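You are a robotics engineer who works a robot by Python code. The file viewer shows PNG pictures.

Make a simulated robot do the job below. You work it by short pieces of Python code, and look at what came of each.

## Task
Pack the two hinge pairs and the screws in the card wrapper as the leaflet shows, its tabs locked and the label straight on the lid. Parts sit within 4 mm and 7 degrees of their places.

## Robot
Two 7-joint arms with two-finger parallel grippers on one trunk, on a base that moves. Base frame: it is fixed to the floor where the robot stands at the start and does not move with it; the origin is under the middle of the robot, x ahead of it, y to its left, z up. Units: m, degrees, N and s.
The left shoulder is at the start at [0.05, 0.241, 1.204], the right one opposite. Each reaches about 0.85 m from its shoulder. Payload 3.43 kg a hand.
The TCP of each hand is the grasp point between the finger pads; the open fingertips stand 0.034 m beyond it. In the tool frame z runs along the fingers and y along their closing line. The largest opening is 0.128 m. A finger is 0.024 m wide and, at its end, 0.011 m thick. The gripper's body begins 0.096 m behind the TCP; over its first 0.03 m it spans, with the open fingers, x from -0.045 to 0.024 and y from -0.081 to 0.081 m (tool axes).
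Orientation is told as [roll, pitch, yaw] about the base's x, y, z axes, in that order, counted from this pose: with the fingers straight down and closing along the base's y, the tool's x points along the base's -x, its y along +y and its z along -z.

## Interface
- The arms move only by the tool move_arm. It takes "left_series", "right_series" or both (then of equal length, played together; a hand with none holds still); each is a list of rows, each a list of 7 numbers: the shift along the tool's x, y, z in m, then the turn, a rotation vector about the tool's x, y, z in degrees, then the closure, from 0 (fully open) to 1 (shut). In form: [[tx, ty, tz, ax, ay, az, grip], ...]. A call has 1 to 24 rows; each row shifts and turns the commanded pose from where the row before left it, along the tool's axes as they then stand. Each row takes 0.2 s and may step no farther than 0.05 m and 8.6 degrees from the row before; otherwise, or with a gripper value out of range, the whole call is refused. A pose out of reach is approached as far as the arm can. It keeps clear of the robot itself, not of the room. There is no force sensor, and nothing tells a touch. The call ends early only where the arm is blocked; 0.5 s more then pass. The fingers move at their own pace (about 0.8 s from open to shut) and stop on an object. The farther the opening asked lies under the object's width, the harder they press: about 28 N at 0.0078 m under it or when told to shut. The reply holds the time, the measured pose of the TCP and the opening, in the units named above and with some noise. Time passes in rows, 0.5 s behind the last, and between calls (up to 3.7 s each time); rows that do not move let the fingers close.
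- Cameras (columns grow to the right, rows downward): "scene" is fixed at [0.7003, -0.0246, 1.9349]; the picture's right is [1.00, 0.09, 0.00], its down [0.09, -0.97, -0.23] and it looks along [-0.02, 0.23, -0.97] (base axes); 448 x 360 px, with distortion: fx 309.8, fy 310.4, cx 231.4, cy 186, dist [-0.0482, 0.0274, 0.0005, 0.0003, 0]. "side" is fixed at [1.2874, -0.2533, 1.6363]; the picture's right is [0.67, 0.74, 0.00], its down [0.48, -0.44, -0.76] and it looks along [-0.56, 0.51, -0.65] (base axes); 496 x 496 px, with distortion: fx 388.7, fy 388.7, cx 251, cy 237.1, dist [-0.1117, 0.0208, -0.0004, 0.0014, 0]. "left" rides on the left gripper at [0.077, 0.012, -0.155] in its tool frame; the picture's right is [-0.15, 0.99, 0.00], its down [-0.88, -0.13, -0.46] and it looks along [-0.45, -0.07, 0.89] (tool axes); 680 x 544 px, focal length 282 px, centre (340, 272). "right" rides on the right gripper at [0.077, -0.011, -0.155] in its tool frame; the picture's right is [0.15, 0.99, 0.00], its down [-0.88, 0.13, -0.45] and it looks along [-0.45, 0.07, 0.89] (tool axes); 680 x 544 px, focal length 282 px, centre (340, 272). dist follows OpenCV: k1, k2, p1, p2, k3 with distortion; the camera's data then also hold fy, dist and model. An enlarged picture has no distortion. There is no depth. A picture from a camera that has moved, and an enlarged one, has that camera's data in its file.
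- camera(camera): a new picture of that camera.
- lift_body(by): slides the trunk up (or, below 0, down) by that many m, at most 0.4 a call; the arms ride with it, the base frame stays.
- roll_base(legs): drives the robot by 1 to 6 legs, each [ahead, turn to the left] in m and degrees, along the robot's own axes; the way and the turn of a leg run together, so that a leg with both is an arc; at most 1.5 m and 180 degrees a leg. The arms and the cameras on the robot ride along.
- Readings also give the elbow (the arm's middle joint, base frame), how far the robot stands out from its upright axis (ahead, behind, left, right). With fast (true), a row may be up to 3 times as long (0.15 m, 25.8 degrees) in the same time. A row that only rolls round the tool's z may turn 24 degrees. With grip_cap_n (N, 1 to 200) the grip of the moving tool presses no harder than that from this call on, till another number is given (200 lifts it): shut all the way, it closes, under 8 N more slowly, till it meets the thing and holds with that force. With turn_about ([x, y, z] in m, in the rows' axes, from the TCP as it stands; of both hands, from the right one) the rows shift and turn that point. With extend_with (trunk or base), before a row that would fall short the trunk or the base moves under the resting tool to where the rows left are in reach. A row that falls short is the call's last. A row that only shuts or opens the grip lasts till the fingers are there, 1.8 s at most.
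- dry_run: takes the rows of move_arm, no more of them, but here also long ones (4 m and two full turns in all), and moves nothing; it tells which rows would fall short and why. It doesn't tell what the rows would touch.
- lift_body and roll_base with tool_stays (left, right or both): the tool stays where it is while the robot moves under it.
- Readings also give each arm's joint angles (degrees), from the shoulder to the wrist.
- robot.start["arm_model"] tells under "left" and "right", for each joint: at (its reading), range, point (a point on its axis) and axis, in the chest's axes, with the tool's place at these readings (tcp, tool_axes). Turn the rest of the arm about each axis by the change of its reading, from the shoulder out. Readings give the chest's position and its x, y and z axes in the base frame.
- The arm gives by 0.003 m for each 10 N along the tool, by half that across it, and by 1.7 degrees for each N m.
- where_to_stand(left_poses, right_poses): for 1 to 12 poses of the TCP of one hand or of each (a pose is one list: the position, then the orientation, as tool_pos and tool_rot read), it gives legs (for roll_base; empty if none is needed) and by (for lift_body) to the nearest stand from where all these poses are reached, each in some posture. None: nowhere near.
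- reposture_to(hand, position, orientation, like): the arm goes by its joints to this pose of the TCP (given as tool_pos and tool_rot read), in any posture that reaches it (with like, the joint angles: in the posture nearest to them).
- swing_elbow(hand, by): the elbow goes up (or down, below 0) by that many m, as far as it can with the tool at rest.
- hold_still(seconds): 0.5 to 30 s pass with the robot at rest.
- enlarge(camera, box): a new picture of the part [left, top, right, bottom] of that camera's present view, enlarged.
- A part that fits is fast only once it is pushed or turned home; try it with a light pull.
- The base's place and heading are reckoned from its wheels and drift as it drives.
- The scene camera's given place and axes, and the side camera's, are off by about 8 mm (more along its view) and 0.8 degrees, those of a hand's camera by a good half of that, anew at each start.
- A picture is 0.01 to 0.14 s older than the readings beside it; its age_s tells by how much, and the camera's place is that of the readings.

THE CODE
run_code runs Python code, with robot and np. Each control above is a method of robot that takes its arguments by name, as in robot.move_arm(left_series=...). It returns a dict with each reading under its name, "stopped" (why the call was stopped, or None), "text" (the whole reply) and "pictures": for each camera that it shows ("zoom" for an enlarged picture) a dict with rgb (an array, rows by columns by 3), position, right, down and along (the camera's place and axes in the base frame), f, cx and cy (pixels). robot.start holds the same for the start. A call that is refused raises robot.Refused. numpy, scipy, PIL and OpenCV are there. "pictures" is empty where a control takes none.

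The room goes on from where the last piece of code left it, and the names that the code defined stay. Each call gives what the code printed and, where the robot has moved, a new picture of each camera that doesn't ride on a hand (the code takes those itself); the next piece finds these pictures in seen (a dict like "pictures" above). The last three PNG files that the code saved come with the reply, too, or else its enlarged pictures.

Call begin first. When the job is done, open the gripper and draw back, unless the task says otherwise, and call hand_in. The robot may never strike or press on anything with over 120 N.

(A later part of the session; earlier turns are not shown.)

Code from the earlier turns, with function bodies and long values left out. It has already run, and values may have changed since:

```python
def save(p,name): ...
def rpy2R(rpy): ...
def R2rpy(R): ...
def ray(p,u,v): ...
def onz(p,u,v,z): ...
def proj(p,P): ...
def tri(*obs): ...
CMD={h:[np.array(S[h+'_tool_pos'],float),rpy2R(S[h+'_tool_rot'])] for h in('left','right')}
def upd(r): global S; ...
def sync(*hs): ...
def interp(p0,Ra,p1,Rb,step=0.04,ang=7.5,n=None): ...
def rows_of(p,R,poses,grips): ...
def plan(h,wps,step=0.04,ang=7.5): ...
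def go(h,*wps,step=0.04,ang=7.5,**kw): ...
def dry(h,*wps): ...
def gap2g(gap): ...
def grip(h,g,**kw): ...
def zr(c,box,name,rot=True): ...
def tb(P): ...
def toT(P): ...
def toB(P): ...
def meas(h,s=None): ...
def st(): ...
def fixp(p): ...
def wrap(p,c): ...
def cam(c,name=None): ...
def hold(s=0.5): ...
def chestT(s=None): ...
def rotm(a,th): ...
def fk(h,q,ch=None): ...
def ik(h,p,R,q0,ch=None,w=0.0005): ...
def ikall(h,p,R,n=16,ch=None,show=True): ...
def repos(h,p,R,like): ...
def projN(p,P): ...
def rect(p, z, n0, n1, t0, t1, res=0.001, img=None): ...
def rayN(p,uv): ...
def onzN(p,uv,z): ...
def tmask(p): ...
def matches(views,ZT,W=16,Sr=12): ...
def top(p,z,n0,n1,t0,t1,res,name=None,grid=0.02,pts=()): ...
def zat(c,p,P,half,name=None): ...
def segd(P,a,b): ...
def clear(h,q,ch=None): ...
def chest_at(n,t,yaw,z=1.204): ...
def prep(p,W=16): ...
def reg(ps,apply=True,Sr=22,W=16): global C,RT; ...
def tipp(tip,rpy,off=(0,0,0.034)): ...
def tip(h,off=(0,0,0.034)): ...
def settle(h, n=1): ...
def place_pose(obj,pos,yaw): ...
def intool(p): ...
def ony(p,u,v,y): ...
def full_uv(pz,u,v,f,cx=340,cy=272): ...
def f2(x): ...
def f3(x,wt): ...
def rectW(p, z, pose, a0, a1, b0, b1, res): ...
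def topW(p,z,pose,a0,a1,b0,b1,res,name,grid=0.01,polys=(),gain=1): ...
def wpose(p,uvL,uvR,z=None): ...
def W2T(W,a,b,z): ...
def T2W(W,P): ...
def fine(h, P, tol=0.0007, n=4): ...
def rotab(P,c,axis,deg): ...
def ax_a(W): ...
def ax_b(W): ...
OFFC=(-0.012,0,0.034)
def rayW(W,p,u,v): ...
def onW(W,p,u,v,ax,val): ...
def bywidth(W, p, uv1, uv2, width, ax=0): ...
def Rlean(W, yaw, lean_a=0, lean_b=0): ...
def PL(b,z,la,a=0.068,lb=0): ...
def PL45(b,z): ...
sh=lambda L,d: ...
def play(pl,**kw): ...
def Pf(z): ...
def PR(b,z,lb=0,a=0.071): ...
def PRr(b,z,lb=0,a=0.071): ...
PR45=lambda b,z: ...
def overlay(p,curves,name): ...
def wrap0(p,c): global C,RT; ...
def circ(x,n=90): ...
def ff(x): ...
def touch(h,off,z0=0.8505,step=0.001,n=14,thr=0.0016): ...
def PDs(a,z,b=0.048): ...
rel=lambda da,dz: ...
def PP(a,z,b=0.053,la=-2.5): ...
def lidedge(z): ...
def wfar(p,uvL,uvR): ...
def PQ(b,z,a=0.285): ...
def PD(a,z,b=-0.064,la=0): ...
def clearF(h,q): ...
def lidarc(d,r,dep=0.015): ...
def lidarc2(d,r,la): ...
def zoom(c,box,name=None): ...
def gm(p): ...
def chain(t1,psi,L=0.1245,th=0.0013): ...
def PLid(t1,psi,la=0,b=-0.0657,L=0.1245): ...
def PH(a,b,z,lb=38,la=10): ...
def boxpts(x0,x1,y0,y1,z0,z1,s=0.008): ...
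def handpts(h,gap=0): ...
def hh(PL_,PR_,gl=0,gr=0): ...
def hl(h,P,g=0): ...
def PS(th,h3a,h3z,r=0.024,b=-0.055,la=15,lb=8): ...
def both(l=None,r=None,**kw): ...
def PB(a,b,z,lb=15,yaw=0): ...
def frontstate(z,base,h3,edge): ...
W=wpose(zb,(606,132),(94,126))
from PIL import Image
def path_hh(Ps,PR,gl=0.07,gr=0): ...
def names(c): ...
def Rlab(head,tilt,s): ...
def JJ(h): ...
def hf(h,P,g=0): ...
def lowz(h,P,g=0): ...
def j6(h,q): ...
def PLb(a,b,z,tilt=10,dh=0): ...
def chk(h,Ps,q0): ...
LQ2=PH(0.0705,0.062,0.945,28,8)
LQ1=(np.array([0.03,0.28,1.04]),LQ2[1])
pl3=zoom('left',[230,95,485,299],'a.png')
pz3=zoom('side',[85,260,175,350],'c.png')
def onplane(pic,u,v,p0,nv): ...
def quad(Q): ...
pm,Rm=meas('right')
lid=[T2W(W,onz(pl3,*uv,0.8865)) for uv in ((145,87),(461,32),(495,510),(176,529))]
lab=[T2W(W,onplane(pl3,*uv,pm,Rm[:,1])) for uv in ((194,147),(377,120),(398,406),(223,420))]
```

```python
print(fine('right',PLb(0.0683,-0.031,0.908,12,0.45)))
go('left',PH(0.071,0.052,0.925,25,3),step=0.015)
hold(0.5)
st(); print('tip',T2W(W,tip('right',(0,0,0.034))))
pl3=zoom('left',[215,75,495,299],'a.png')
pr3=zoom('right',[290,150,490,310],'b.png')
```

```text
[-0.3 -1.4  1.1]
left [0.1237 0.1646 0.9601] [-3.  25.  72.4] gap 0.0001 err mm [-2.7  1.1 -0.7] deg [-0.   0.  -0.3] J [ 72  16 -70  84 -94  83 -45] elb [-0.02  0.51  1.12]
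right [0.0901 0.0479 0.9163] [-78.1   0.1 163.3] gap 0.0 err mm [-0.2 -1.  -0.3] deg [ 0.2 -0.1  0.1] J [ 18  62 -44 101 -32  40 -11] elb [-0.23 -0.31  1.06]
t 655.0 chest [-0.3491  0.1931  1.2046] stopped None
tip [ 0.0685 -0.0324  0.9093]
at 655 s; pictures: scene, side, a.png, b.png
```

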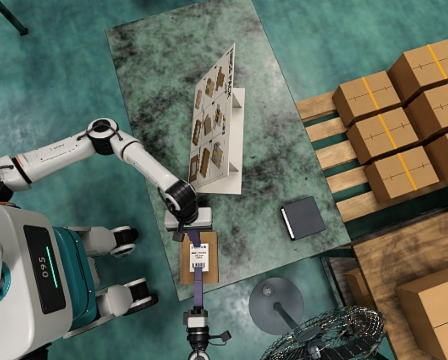

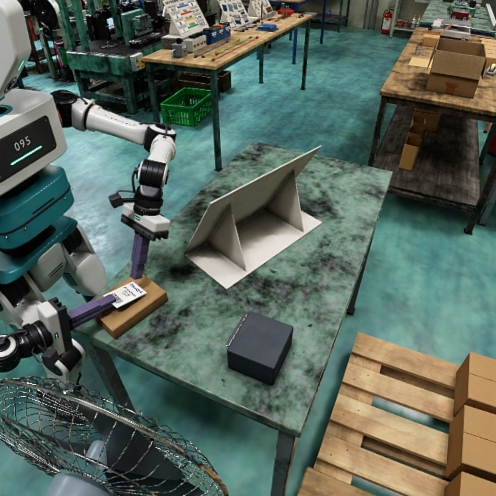

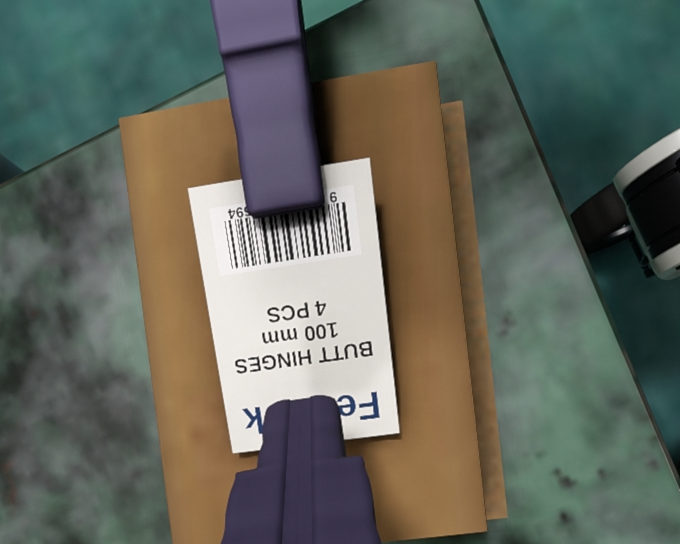

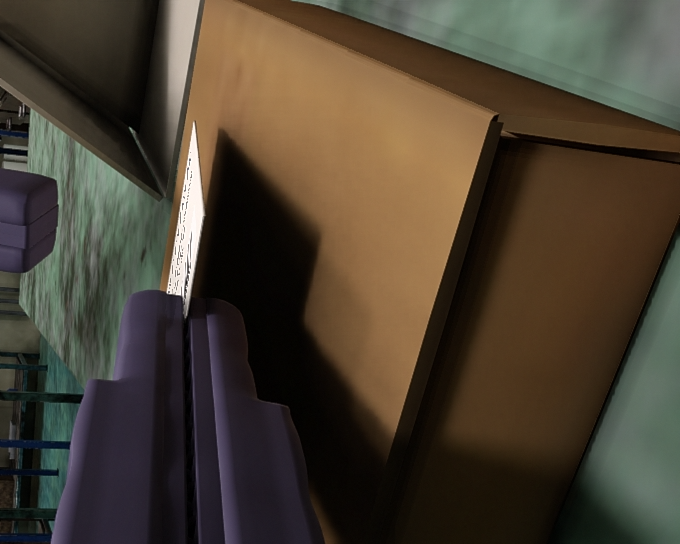

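```python
pm,Rm=meas('right')
l3=[T2W(W,onz(pl3,*uv,0.8865)) for uv in ((119,118),(436,61),(486,532))]
lid=l3+[l3[0]+l3[2]-l3[1]]
lab=[T2W(W,onplane(pl3,*uv,pm,Rm[:,1])) for uv in ((188,188),(370,157),(399,434),(232,453))]
print(np.round(lid,4)); print(np.round(lab,4))
print('lid',quad(lid)); print('lab',quad(lab))
lc=np.mean(lid,0); fe=(lab[2]+lab[3])/2
print('far edge mid - wanted',np.round((fe-lc-[0,0.0454,0])*1000,1))
```

```text
[[ 0.13   -0.0833  0.8865]
 [ 0.0134 -0.0833  0.8865]
 [ 0.0135  0.0837  0.8865]
 [ 0.1301  0.0836  0.8865]]
[[ 0.101  -0.0433  0.9117]
 [ 0.0405 -0.0437  0.9115]
 [ 0.0405  0.0454  0.8928]
 [ 0.1008  0.0452  0.8931]]
lid ('centre', array([ 71.8,   0.2, 886.5]), 'size', np.float64(116.6), np.float64(167.0), 'angle', np.float64(-0.05), np.float64(-0.03))
lab ('centre', array([ 70.7,   0.9, 902.3]), 'size', np.float64(60.4), np.float64(90.7), 'angle', np.float64(0.06), np.float64(0.07))
far edge mid - wanted [-1.1 -0.3  6.4]
at 655 s; pictures: none, as the robot has not moved
```

```python
Pc=CMD['right']
go('right',(Pc[0]+0.0005*ax_a(W)+np.array([0,0,-0.0055]),None),step=0.002)
hold(0.5)
st(); print('tip',T2W(W,tip('right',(0,0,0.034))))
pl3=zoom('left',[215,85,495,309],'a.png')
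pr3=zoom('right',[300,165,440,277],'b.png')
```

```text
left [0.1237 0.1646 0.9601] [-3.  25.  72.4] gap 0.0001 err mm [-2.7  1.1 -0.7] deg [-0.   0.  -0.3] J [ 72  16 -70  84 -94  83 -45] elb [-0.02  0.51  1.12]
right [0.0905 0.0478 0.9101] [-78.1   0.1 163.4] gap 0.0 err mm [-0.3 -0.9 -1. ] deg [ 0.2 -0.1  0.2] J [ 17  61 -44 100 -32  40 -12] elb [-0.23 -0.31  1.05]
t 656.3 chest [-0.3491  0.1931  1.2046] stopped None
tip [ 0.0688 -0.0324  0.9031]
at 656 s; pictures: scene, side, a.png, b.png
```

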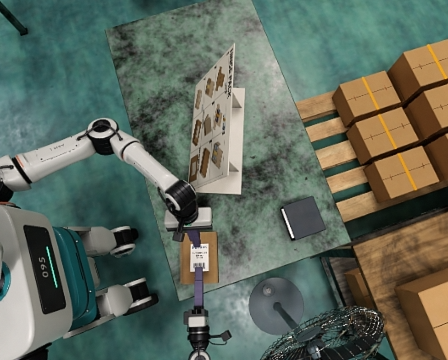

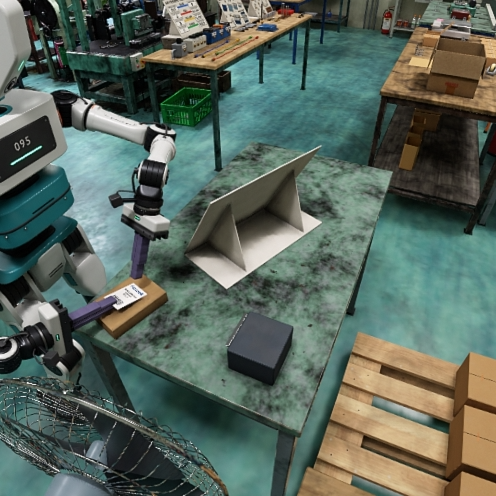

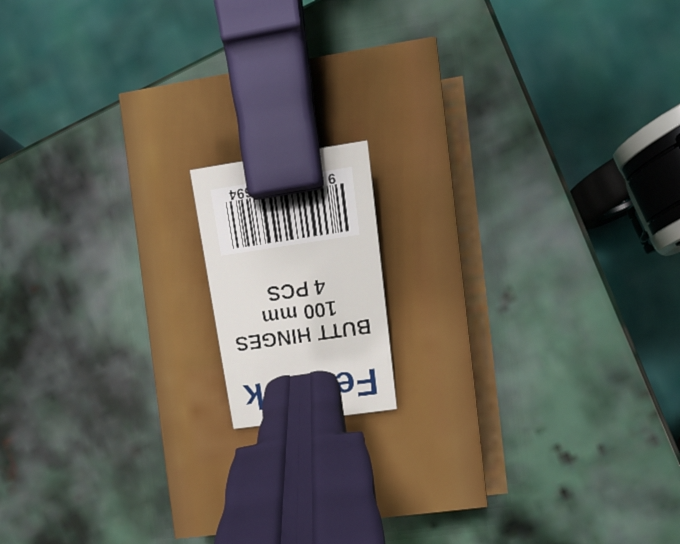

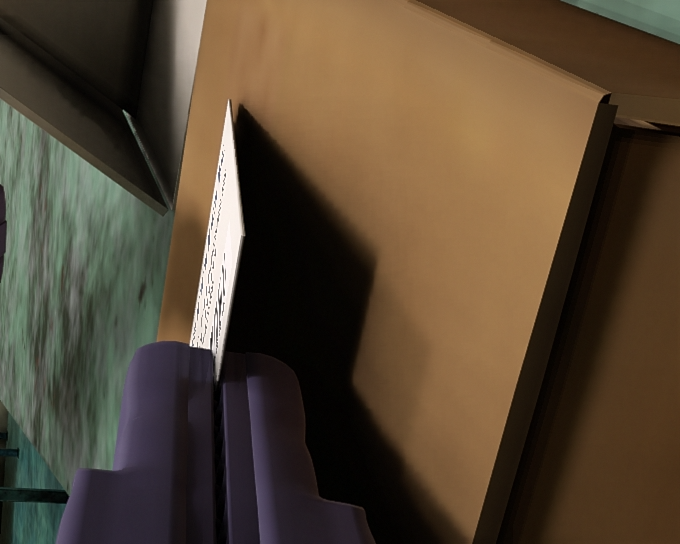

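```python
Pc=CMD['right']
go('right',(Pc[0]+np.array([0,0,-0.0015]),None),step=0.002)
print(fine('left',PH(0.071,0.0405,0.897,25,2),tol=0.001,n=2))
st(); print('tip',T2W(W,tip('right',(0,0,0.034))),'L',T2W(W,tip('left',OFFC)))
pl3=zoom('left',[200,70,510,318],'a.png')
pr3=zoom('right',[300,165,440,277],'b.png')
pz3=zoom('side',[100,265,170,335],'c.png')
```

```text
[ 0.3 -0.7 -1.2]
left [0.1239 0.1516 0.9317] [-2.2 24.9 72.5] gap 0.0001 err mm [-1.1  0.7 -0.9] deg [ 0.  -0.2 -0.2] J [ 70  14 -71  81 -95  81 -47] elb [-0.01  0.5   1.11]
right [0.0911 0.0483 0.9085] [-78.1   0.1 163.4] gap 0.0 err mm [ 0.3 -0.4 -1.1] deg [ 0.2 -0.1  0.2] J [ 17  61 -44 100 -32  40 -12] elb [-0.22 -0.31  1.06]
t 659.9 chest [-0.349   0.1931  1.2046] stopped None
tip [ 0.0693 -0.0317  0.9015] L [0.0716 0.0399 0.8958]
at 660 s; pictures: scene, side, a.png, b.png, c.png
```

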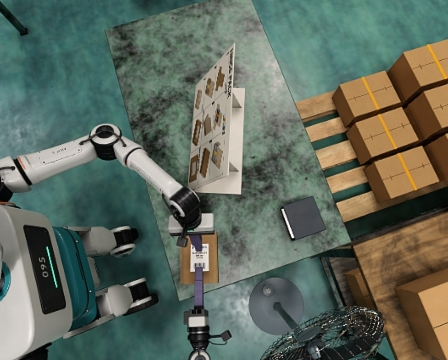

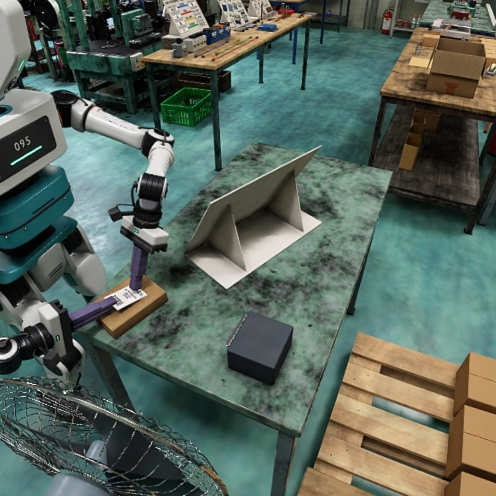

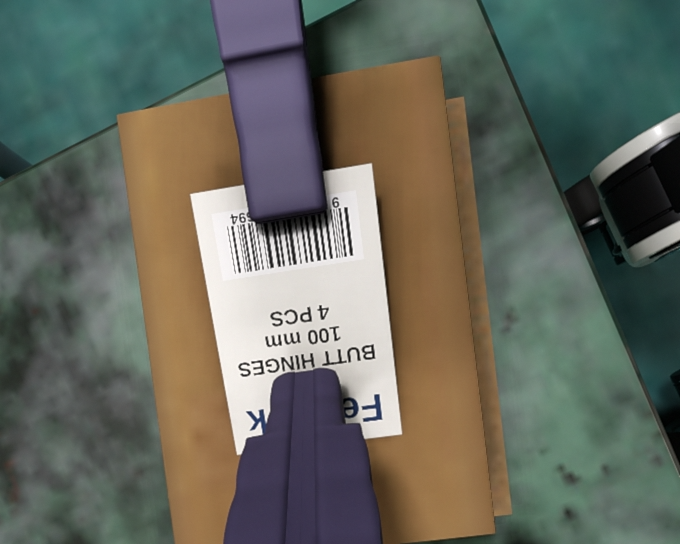

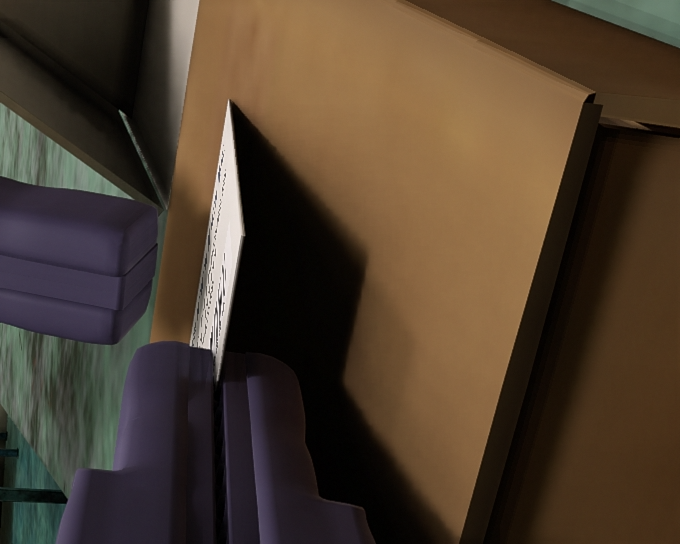

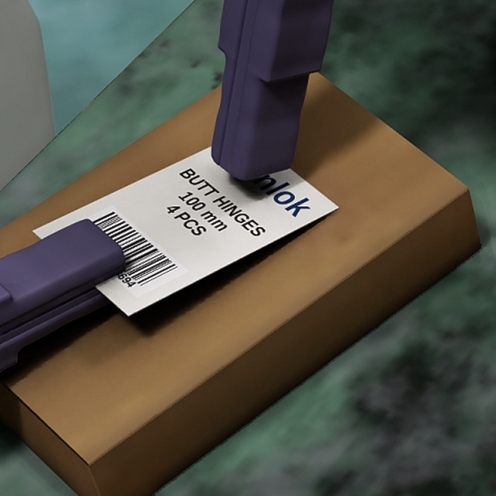

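```python
for dz in (0.004,0.002,0.002,0.0015,0.0015,0.0015,0.001,0.001):
    Lc=CMD['left']; go('left',(Lc[0]-np.array([0,0,dz]),None),step=0.003)
    tp=T2W(W,tip('left',OFFC)); gv=meas('left')[0][2]-CMD['left'][0][2]
    print(tp,'give',round(gv*1000,1))
    if gv>0.0015: break
st(); print('tip',T2W(W,tip('right',(0,0,0.034))))
pl3=zoom('left',[200,70,510,318],'a.png')
pr3=zoom('right',[300,165,440,277],'b.png')
```

```text
[0.0716 0.0379 0.8939] give 1.2
[0.0716 0.0395 0.8917] give 1.0
[0.0722 0.0392 0.8878] give -0.9
[0.0702 0.0393 0.8872] give 0.0
[0.0701 0.0392 0.887 ] give 1.3
[0.0702 0.0392 0.8869] give 2.7
left [0.1224 0.1514 0.9228] [-2.2 25.1 72.4] gap 0.0001 err mm [-2.6  0.5  2.7] deg [-0.2 -0.1 -0.3] J [ 69  14 -72  80 -96  80 -47] elb [-0.02  0.5   1.1 ]
right [0.0909 0.0483 0.9086] [-78.1   0.2 163.3] gap 0.0 err mm [ 0.1 -0.4 -1. ] deg [ 0.1 -0.2  0.1] J [ 17  61 -44 100 -32  40 -12] elb [-0.22 -0.31  1.06]
t 663.0 chest [-0.3504  0.1949  1.205 ] stopped None
tip [ 0.0692 -0.0318  0.9016]
at 663 s; pictures: scene, side, a.png, b.png
```

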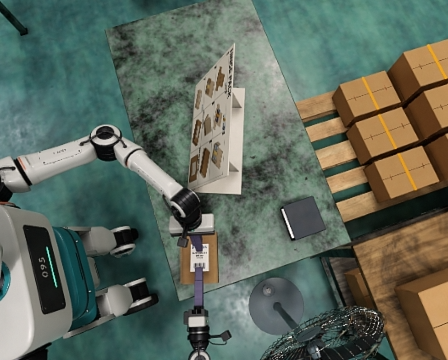

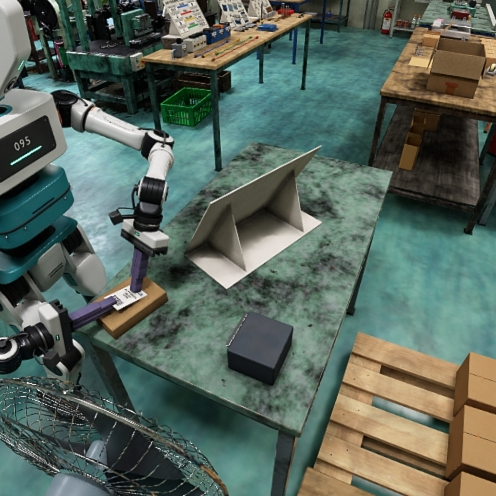

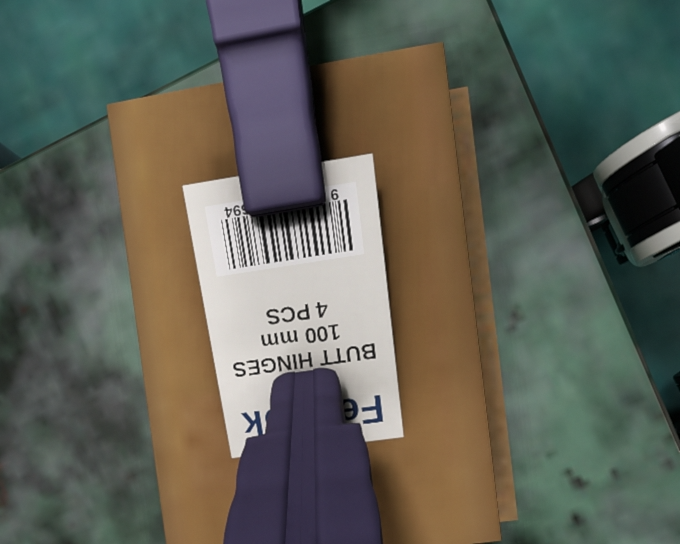

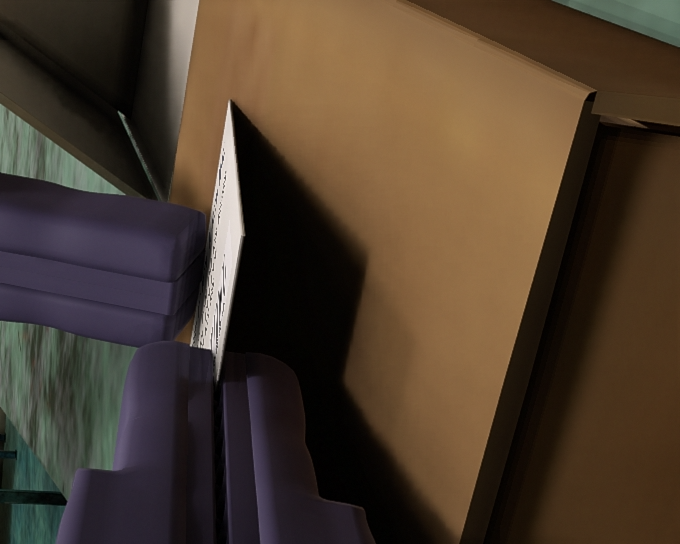

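```python
pz3=zoom('side',[120,275,160,315],'a.png')
pr3=zoom('right',[325,190,385,238],'b.png')
pm,Rm=meas('left')
for y_ in (-0.011,0.011):
    P_=pm+Rm@[-0.012,y_,0.034]; print(T2W(W,P_),np.round(proj(pz3,P_)),np.round(proj(pr3,P_)))
```

```text
[0.0812 0.0393 0.8873] [258. 210.] [224. 185.]
[0.0592 0.0391 0.8866] [196. 163.] [192. 447.]
at 663 s; pictures: a.png, b.png
```

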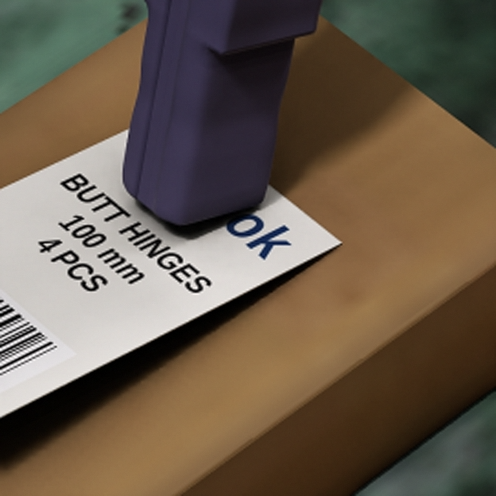

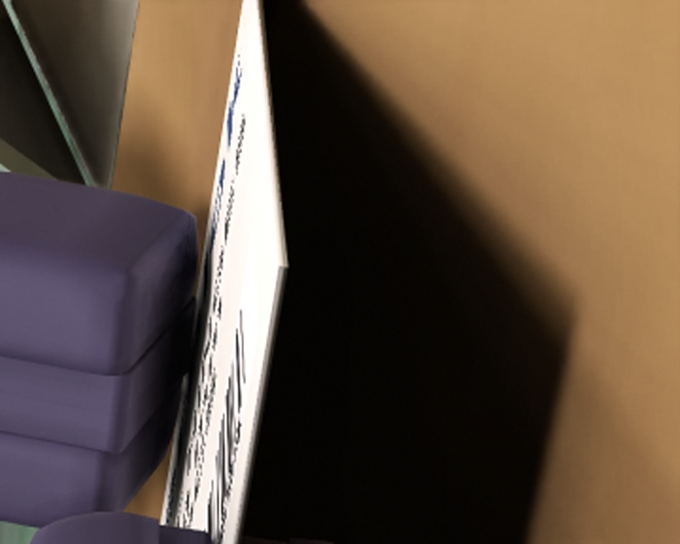

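```python
grip('right',gap2g(0.0045))
hold(0.5)
pr3=zoom('right',[300,165,440,277],'a.png')
Pc=CMD['right']; dz_=Pc[1][:,2]
go('right',(Pc[0]-0.010*dz_,None),step=0.002)
pr4=zoom('right',[300,165,440,277],'b.png')
pl3=zoom('left',[200,70,510,318],'c.png')
st(); print('tip',T2W(W,tip('right',(0,0,0.034))),'L',T2W(W,tip('left',OFFC)))
```

```text
left [0.1227 0.1514 0.9226] [-2.3 24.9 72.3] gap 0.0001 err mm [-2.3  0.5  2.5] deg [ 0.  -0.3 -0.4] J [ 69  14 -72  80 -96  80 -47] elb [-0.02  0.5   1.1 ]
right [0.0877 0.0402 0.9106] [-78.1   0.1 163. ] gap 0.0043 err mm [-0.3  0.9 -1.1] deg [ 0.2 -0.1 -0.2] J [ 16  62 -43 100 -31  41 -13] elb [-0.23 -0.31  1.06]
t 665.5 chest [-0.3502  0.1948  1.2049] stopped None
tip [ 0.0686 -0.0405  0.9036] L [0.0706 0.0394 0.8867]
at 665 s; pictures: scene, side, a.png, b.png, c.png
```

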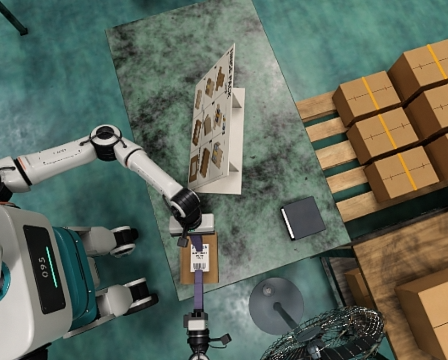

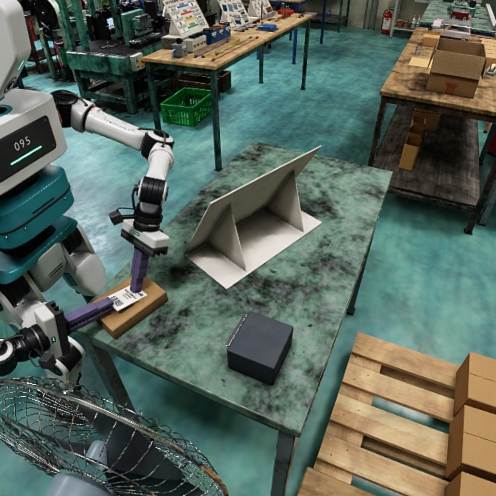

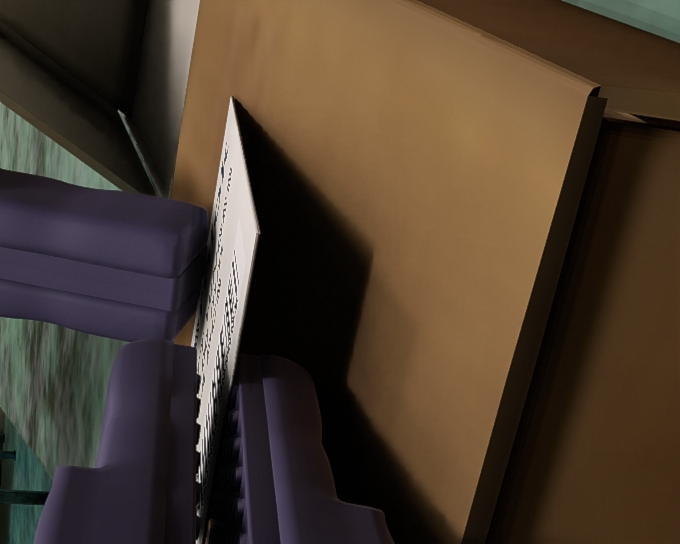

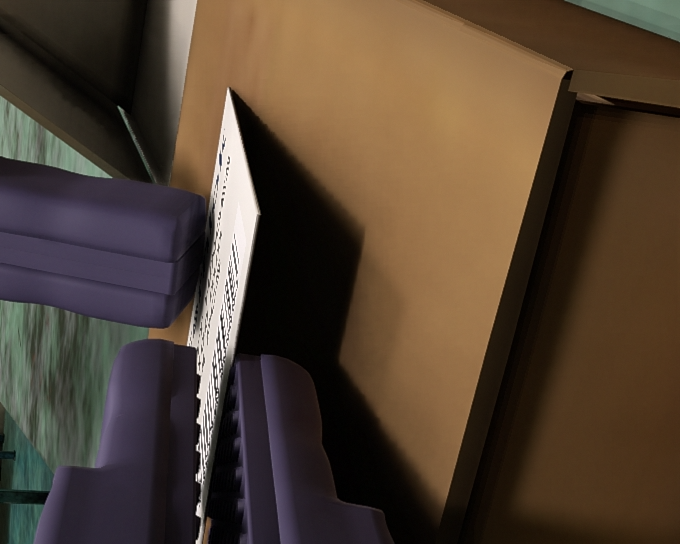

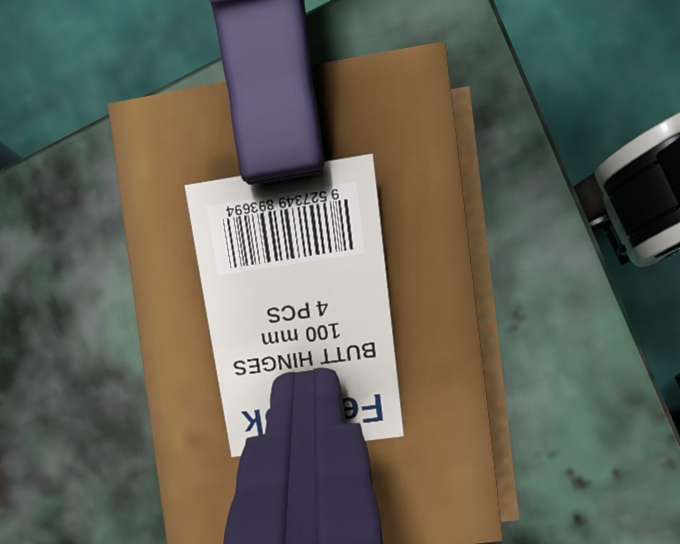

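```python
Pc=CMD['right']
go('right',(Pc[0]-0.012*dz_,None),step=0.002)
go('right',(CMD['right'][0]-0.015*dz_+np.array([0,0,0.004]),None),step=0.008)
hold(0.5)
pr4=zoom('right',[300,145,470,281],'b.png')
pl3=zoom('left',[200,75,510,323],'c.png')
st(); print('tip',T2W(W,tip('right',(0,0,0.034))),'L',T2W(W,tip('left',OFFC)))
```

```text
left [0.1226 0.1524 0.9221] [-2.3 24.9 72.3] gap 0.0001 err mm [-2.4  1.5  2. ] deg [ 0.  -0.3 -0.4] J [ 69  14 -72  80 -96  80 -47] elb [-0.02  0.5   1.1 ]
right [0.0796 0.0145 0.9212] [-78.1   0.1 163.1] gap 0.0042 err mm [-0.8  0.4 -0.2] deg [ 0.2 -0.1 -0.1] J [ 13  66 -40 101 -27  44 -15] elb [-0.24 -0.32  1.07]
t 668.2 chest [-0.3502  0.1948  1.2049] stopped None
tip [ 0.0685 -0.0674  0.9142] L [0.0702 0.0403 0.8862]
at 668 s; pictures: scene, side, b.png, c.png
```

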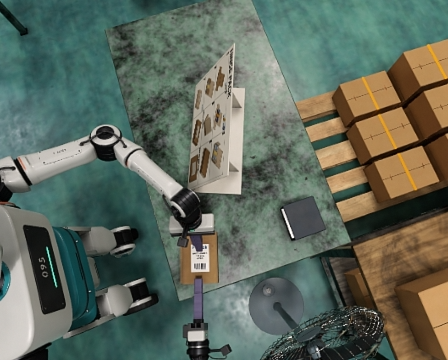

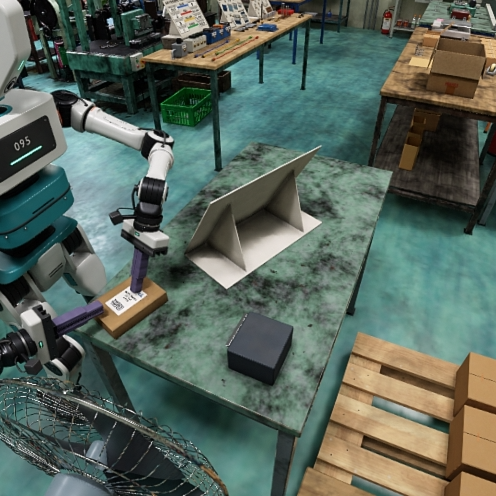

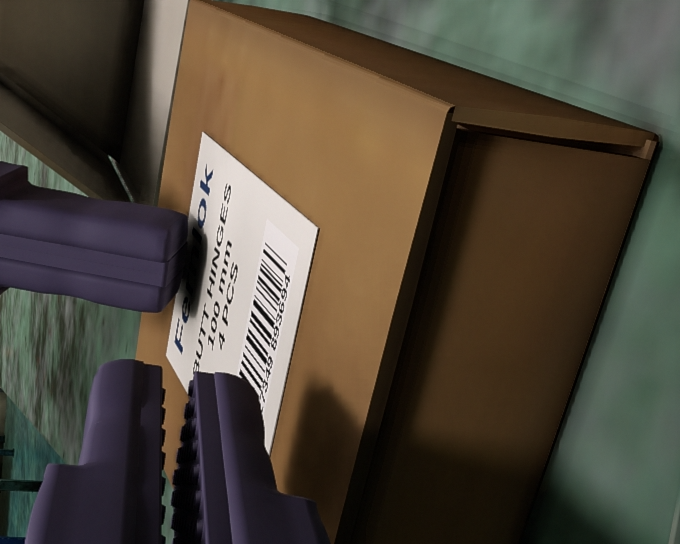

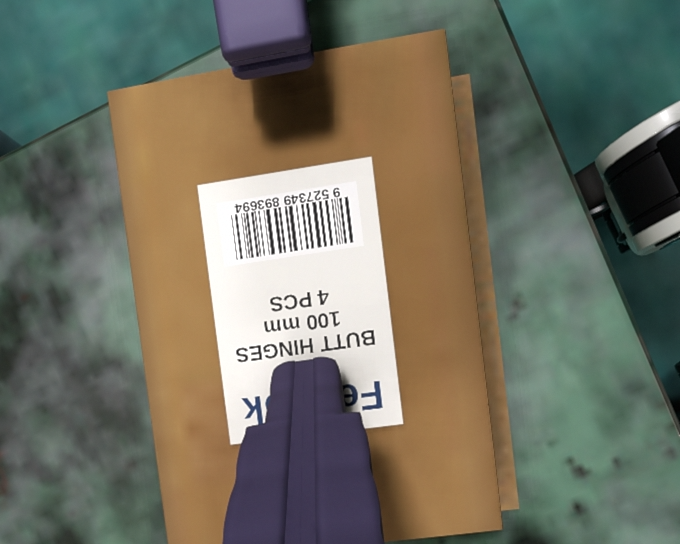

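```python
go('right',(CMD['right'][0]-0.03*ax_b(W)+np.array([0,0,0.012]),None),step=0.02)
def press(a,b,zc=0.8812,lb=25,la=1):
    go('left',PH(a,b,0.896,lb,la),step=0.02)
    go('left',PH(a,b,0.888,lb,la),step=0.004)
    go('left',PH(a,b,zc,lb,la),step=0.002)
    hold(1.0)
    tp=T2W(W,tip('left',OFFC)); print(np.round(tp,4),'give',round((tp[2]-zc)*1000,1))
    go('left',PH(a,b,0.896,lb,la),step=0.005)
Lc=CMD['left']; go('left',(Lc[0]-np.array([0,0,0.0025]),None),step=0.002); hold(1.0)
print(T2W(W,tip('left',OFFC)))
go('left',(CMD['left'][0]+np.array([0,0,0.014]),None),step=0.005)
press(0.073,0.003)
press(0.073,-0.032)
go('left',PH(0.072,0.052,0.93,25,3),step=0.02)
hold(0.5)
pr4=zoom('right',[300,145,470,281],'b.png')
pl3=zoom('left',[215,80,515,320],'c.png')
st()
```

```text
[0.0703 0.0403 0.886 ]
[0.0703 0.0016 0.8864] give 5.2
[ 0.0711 -0.0322  0.8867] give 5.5
left [0.1252 0.1632 0.9651] [-2.8 25.1 72.6] gap 0.0001 err mm [-2.2  0.1 -0.7] deg [-0.   0.2 -0.2] J [ 73  16 -70  83 -93  83 -45] elb [-0.02  0.51  1.12]
right [ 0.0717 -0.0138  0.9324] [-78.1   0.1 163.1] gap 0.0042 err mm [ 0.3  0.8 -1. ] deg [ 0.2 -0.1 -0.1] J [  9  71 -36 101 -22  47 -18] elb [-0.25 -0.34  1.1 ]
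t 683.0 chest [-0.3492  0.1939  1.2065] stopped None
at 683 s; pictures: scene, side, b.png, c.png
```

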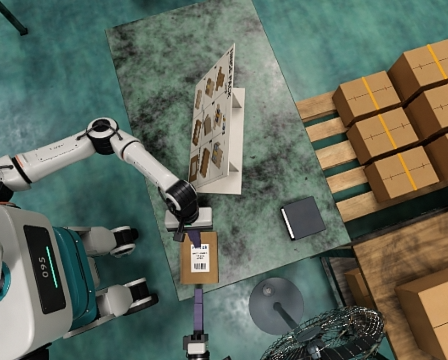

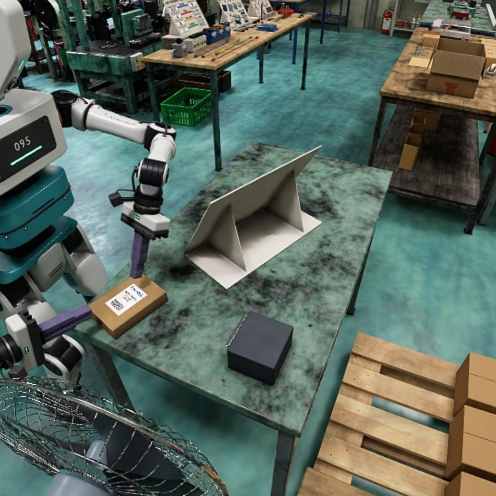

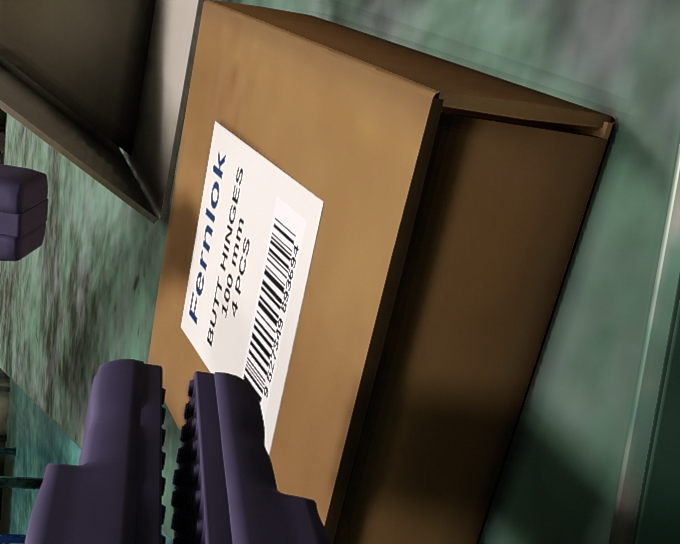

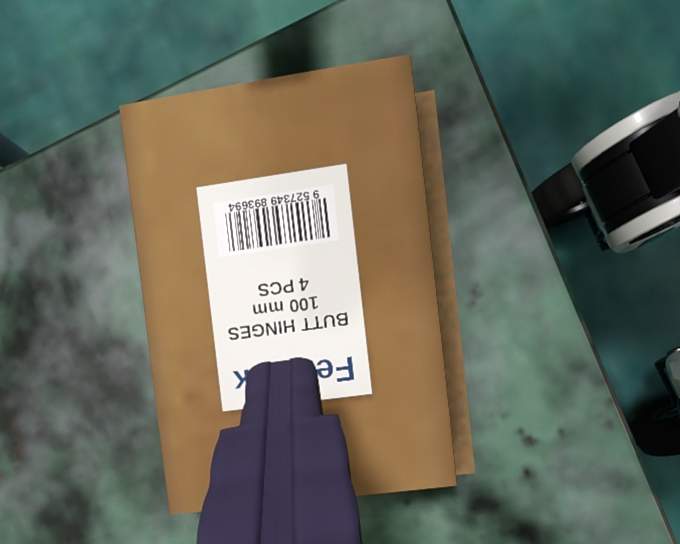

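```python
go('right',(CMD['right'][0]-0.03*ax_b(W)+np.array([0,0,0.02]),None),step=0.02)
for a_,b_ in ((0.056,0.038),(0.090,0.038),(0.090,-0.035),(0.056,-0.035)): press(a_,b_,zc=0.882)
for a_,b_ in ((0.028,-0.052),(0.028,0.055)): press(a_,b_,zc=0.8795,la=8)
go('left',PH(0.072,0.066,0.935,25,3),step=0.02)
hold(0.5)
pl3=zoom('left',[215,70,505,302],'c.png')
st()
```

```text
[0.0542 0.039  0.8874] give 5.4
[0.088  0.0392 0.8867] give 4.7
[ 0.0906 -0.0365  0.8865] give 4.5
[ 0.0551 -0.0357  0.8863] give 4.3
[ 0.0273 -0.0525  0.8863] give 6.8
[0.027  0.0542 0.8857] give 6.2
left [0.1309 0.1767 0.9713] [-2.8 24.9 72.7] gap 0.0001 err mm [-0.7  0.2  0.5] deg [ 0.1  0.1 -0.1] J [ 74  18 -70  83 -91  83 -46] elb [-0.02  0.52  1.13]
right [ 0.0627 -0.0418  0.9517] [-78.1   0.1 163.1] gap 0.0042 err mm [ 0.2  1.4 -1.7] deg [ 0.2 -0.1 -0.1] J [  5  77 -33 102 -16  50 -21] elb [-0.26 -0.35  1.13]
t 713.6 chest [-0.3501  0.1939  1.2078] stopped None
at 714 s; pictures: scene, side, c.png
```

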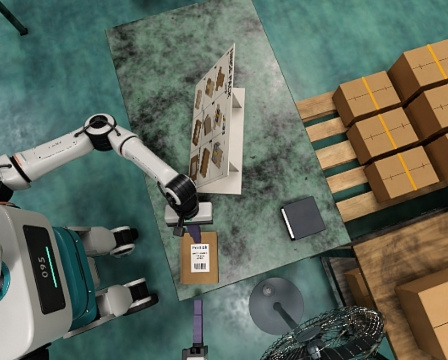

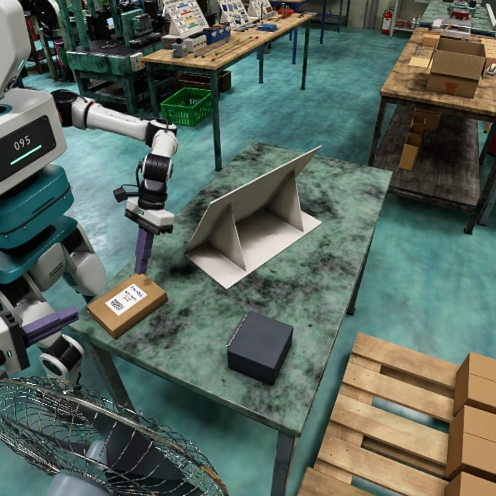

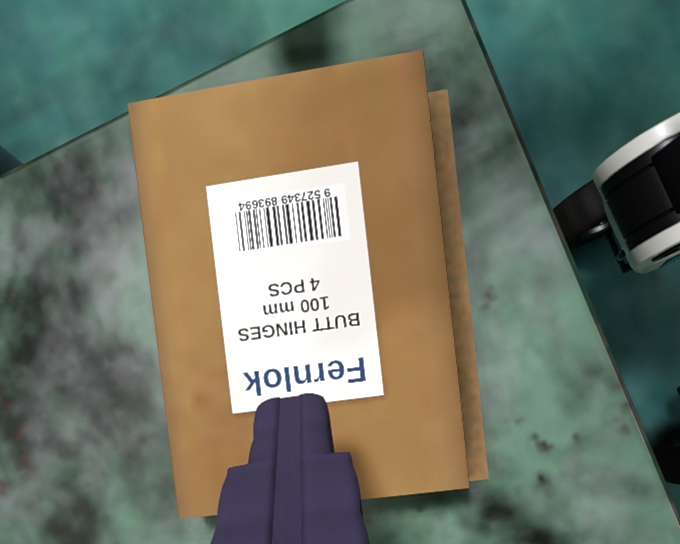

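```python
lid=[T2W(W,onz(pl3,*uv,0.8860)) for uv in ((128,103),(422,50),(469,488),(178,518))]
lab=[T2W(W,onz(pl3,*uv,0.8866)) for uv in ((206,186),(358,161),(384,395),(232,413))]
print('lid',quad(lid)); print('lab',quad(lab))
V1=PH(0.03,0.07,0.95,25,15); V2=PH(0.0,0.075,0.905,25,38)
chk('left',[CMD['left'],V1,V2],JJ('left'))
r_=dry('left',V1,V2)
print(hh(V2,CMD['right']))
if 'every row' in r_['text']:
    go('left',V1,V2,step=0.025)
    hold(0.5); st()
    pl4=cam('left','a.png')
```

```text
lid ('centre', array([ 71.9,   0.1, 886. ]), 'size', np.float64(116.0), np.float64(166.9), 'angle', np.float64(0.17), np.float64(0.01))
lab ('centre', array([ 72.4,  -1. , 886.6]), 'size', np.float64(60.2), np.float64(90.0), 'angle', np.float64(0.09), np.float64(-0.02))
fan hand/arm, leaf, low, margin [ 0.384  0.41   0.069  0.934 34.52 ] [ 84.  32. -86. 109. -95.  64. -28.]
fan hand/arm, leaf, low, margin [ 0.415  0.445  0.101  0.899 11.113] [  56.   40.  -80.  133. -148.   65.   -6.]
every row is in reach
0.191
left [0.0464 0.2105 0.9328] [-38.   25.1  72.4] gap 0.0001 err mm [ 0.1  1.2 -1.6] deg [-0.1  0.  -0.3] J [  54   40  -78  133 -148   66   -8] elb [-0.1   0.63  1.06]
right [ 0.0633 -0.0433  0.9515] [-78.1   0.1 163.1] gap 0.0042 err mm [ 0.7 -0.  -1.9] deg [ 0.2 -0.1 -0.1] J [  5  77 -33 102 -16  50 -21] elb [-0.26 -0.35  1.13]
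t 715.9 chest [-0.3501  0.1939  1.2078] stopped None
at 716 s; pictures: scene, side, a.png
```

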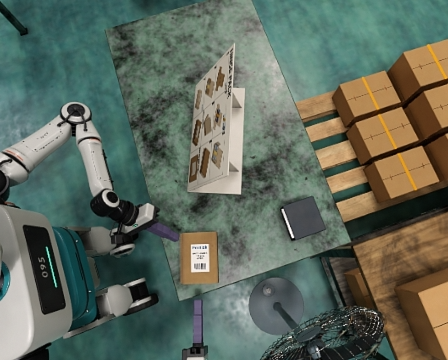

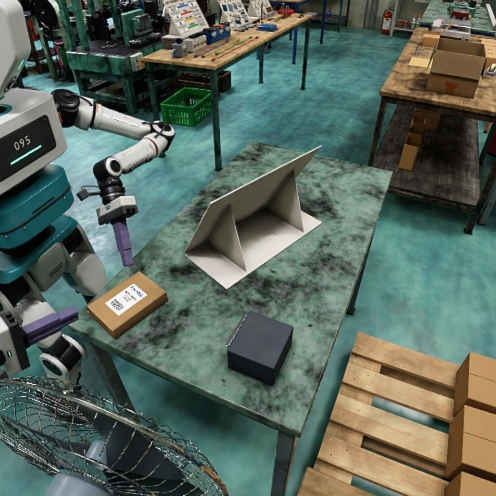

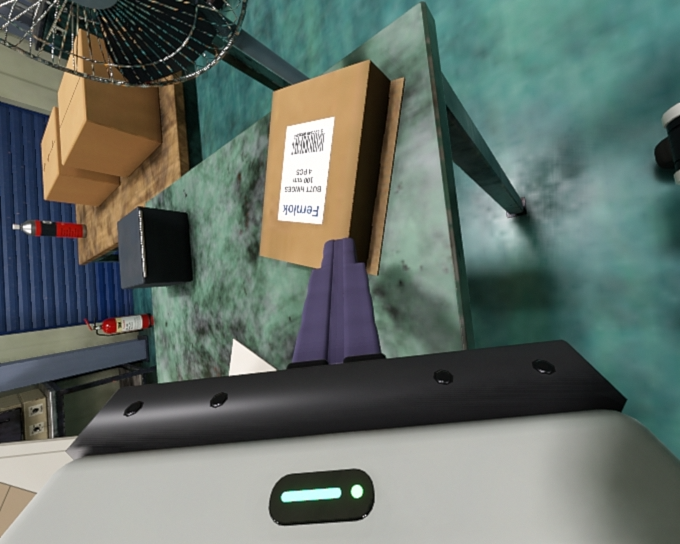

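```python
for nm,bx in (('a.png',[320,70,450,174]),('b.png',[310,160,440,264])):
    pq=zoom('left',bx)
    Image.fromarray((255*(pq['rgb']/255.)**0.55).astype(np.uint8)).save(nm)
```

```text
at 716 s; pictures: a.png, b.png
```

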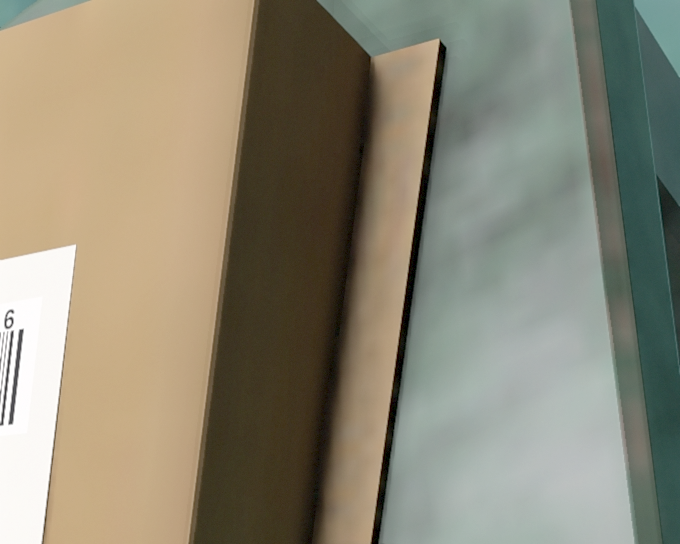

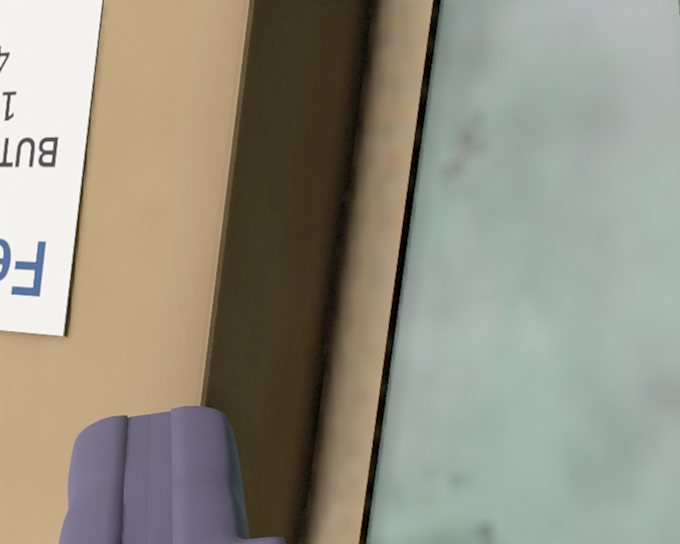

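```python
go('left',V1,PH(0.073,0.0,0.91,25,2),step=0.025)
go('left',PH(0.073,0.0,0.890,25,2),step=0.008)
for dz in (0.002,0.0015,0.001,0.001,0.001,0.001,0.001):
    Lc=CMD['left']; go('left',(Lc[0]-np.array([0,0,dz]),None),step=0.003)
    tp=T2W(W,tip('left',OFFC)); gv=meas('left')[0][2]-CMD['left'][0][2]
    if gv>0.0012 and tp[2]<0.888: break
print(tp,'give',round(gv*1000,1))
pa=zoom('side',[95,265,175,345],'a.png')
go('left',(CMD['left'][0]+0.005*ax_b(W),None),step=0.001)
print(T2W(W,tip('left',OFFC)))
pb=zoom('side',[95,265,175,345],'b.png')
go('left',(CMD['left'][0]+np.array([0,0,0.012]),None),step=0.004)
go('left',PH(0.072,0.066,0.935,25,3),step=0.02)
hold(0.5)
pl3=zoom('left',[215,70,505,302],'c.png')
```

```text
[ 0.0724 -0.0003  0.8856] give 2.1
[0.072  0.002  0.8862]
at 725 s; pictures: scene, side, a.png, b.png, c.png
```

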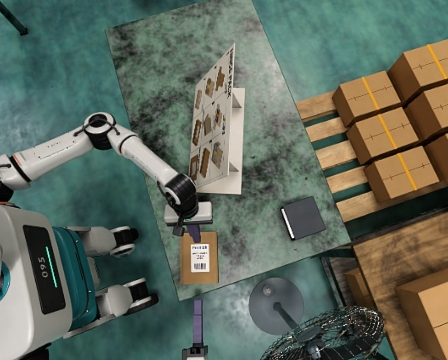

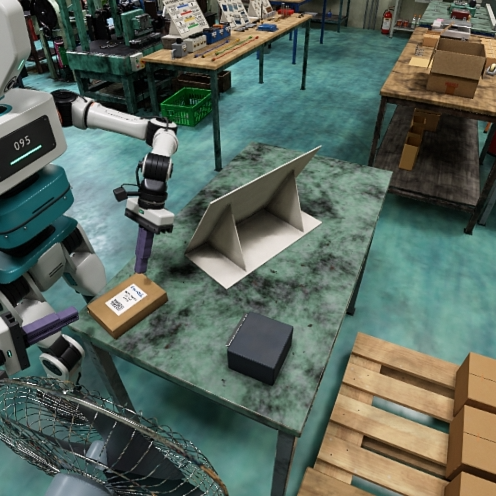

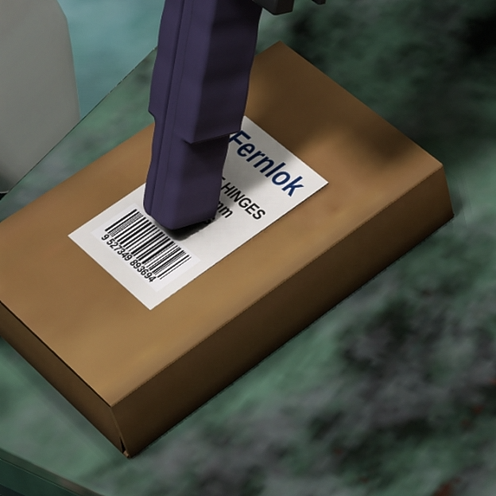

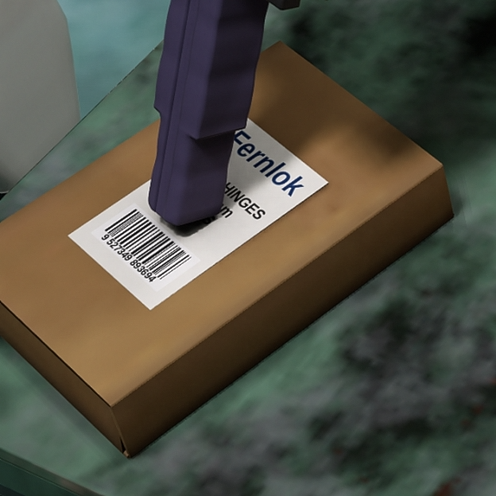

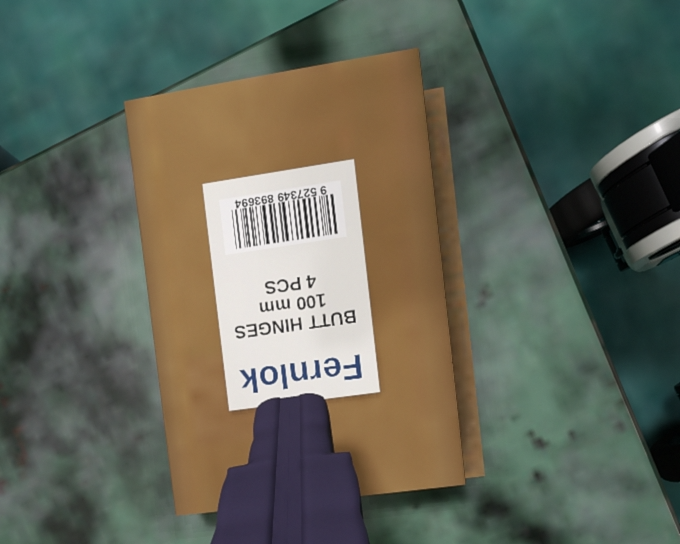

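```python
Rk=(CMD['right'][0]+np.array([-0.04,-0.01,0.10]),CMD['right'][1])
Lk1=(np.array([0.03,0.24,1.05]),CMD['left'][1]); Lk2=(np.array([0.0,0.36,1.08]),CMD['left'][1])
chk('right',[CMD['right'],Rk],JJ('right')); chk('left',[CMD['left'],Lk1,Lk2],JJ('left'))
dry('right',Rk); dry('left',Lk1,Lk2)
go('right',Rk,step=0.03)
go('left',Lk1,Lk2,step=0.03)
print(hl('left',CMD['left'],0.128),hf('right',CMD['right'],0.128),hh(CMD['left'],CMD['right'],0.128,0.128))
grip('left',0); grip('right',0)
hold(3)
st()
pf=zoom('side',[70,250,190,370],'a.png')
ps=zoom('scene',[150,205,255,300],'b.png')
pl5=cam('left','c.png')
```

```text
fan hand/arm, leaf, low, margin [ 0.073  0.172  0.353  0.894 27.422] [ 29. 100. -56. 117.   4.  50. -27.]
fan hand/arm, leaf, low, margin [ 0.384  0.41   0.069  0.934 31.078] [ 98.  39. -89. 113. -70.  71. -35.]
fan hand/arm, leaf, low, margin [ 0.48   0.509  0.139  1.014 22.951] [106.  62. -91. 121. -60.  78. -49.]
every row is in reach
every row is in reach
0.146 0.123 0.326
left [-0.0028  0.3599  1.0809] [-2.9 25.  72.6] gap 0.1279 err mm [-2.8 -0.1  0.9] deg [ 0.   0.1 -0.2] J [ 75  57 -55 121 -70  94 -41] elb [-0.13  0.69  1.17]
right [ 0.0211 -0.0525  1.0531] [-78.1   0.2 163.2] gap 0.1279 err mm [-1.4  0.7 -0.3] deg [ 0.1 -0.2 -0. ] J [  2 106 -36 117  16  52 -38] elb [-0.27 -0.34  1.28]
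t 734.7 chest [-0.3501  0.1939  1.2078] stopped None
at 735 s; pictures: scene, side, a.png, b.png, c.png
```

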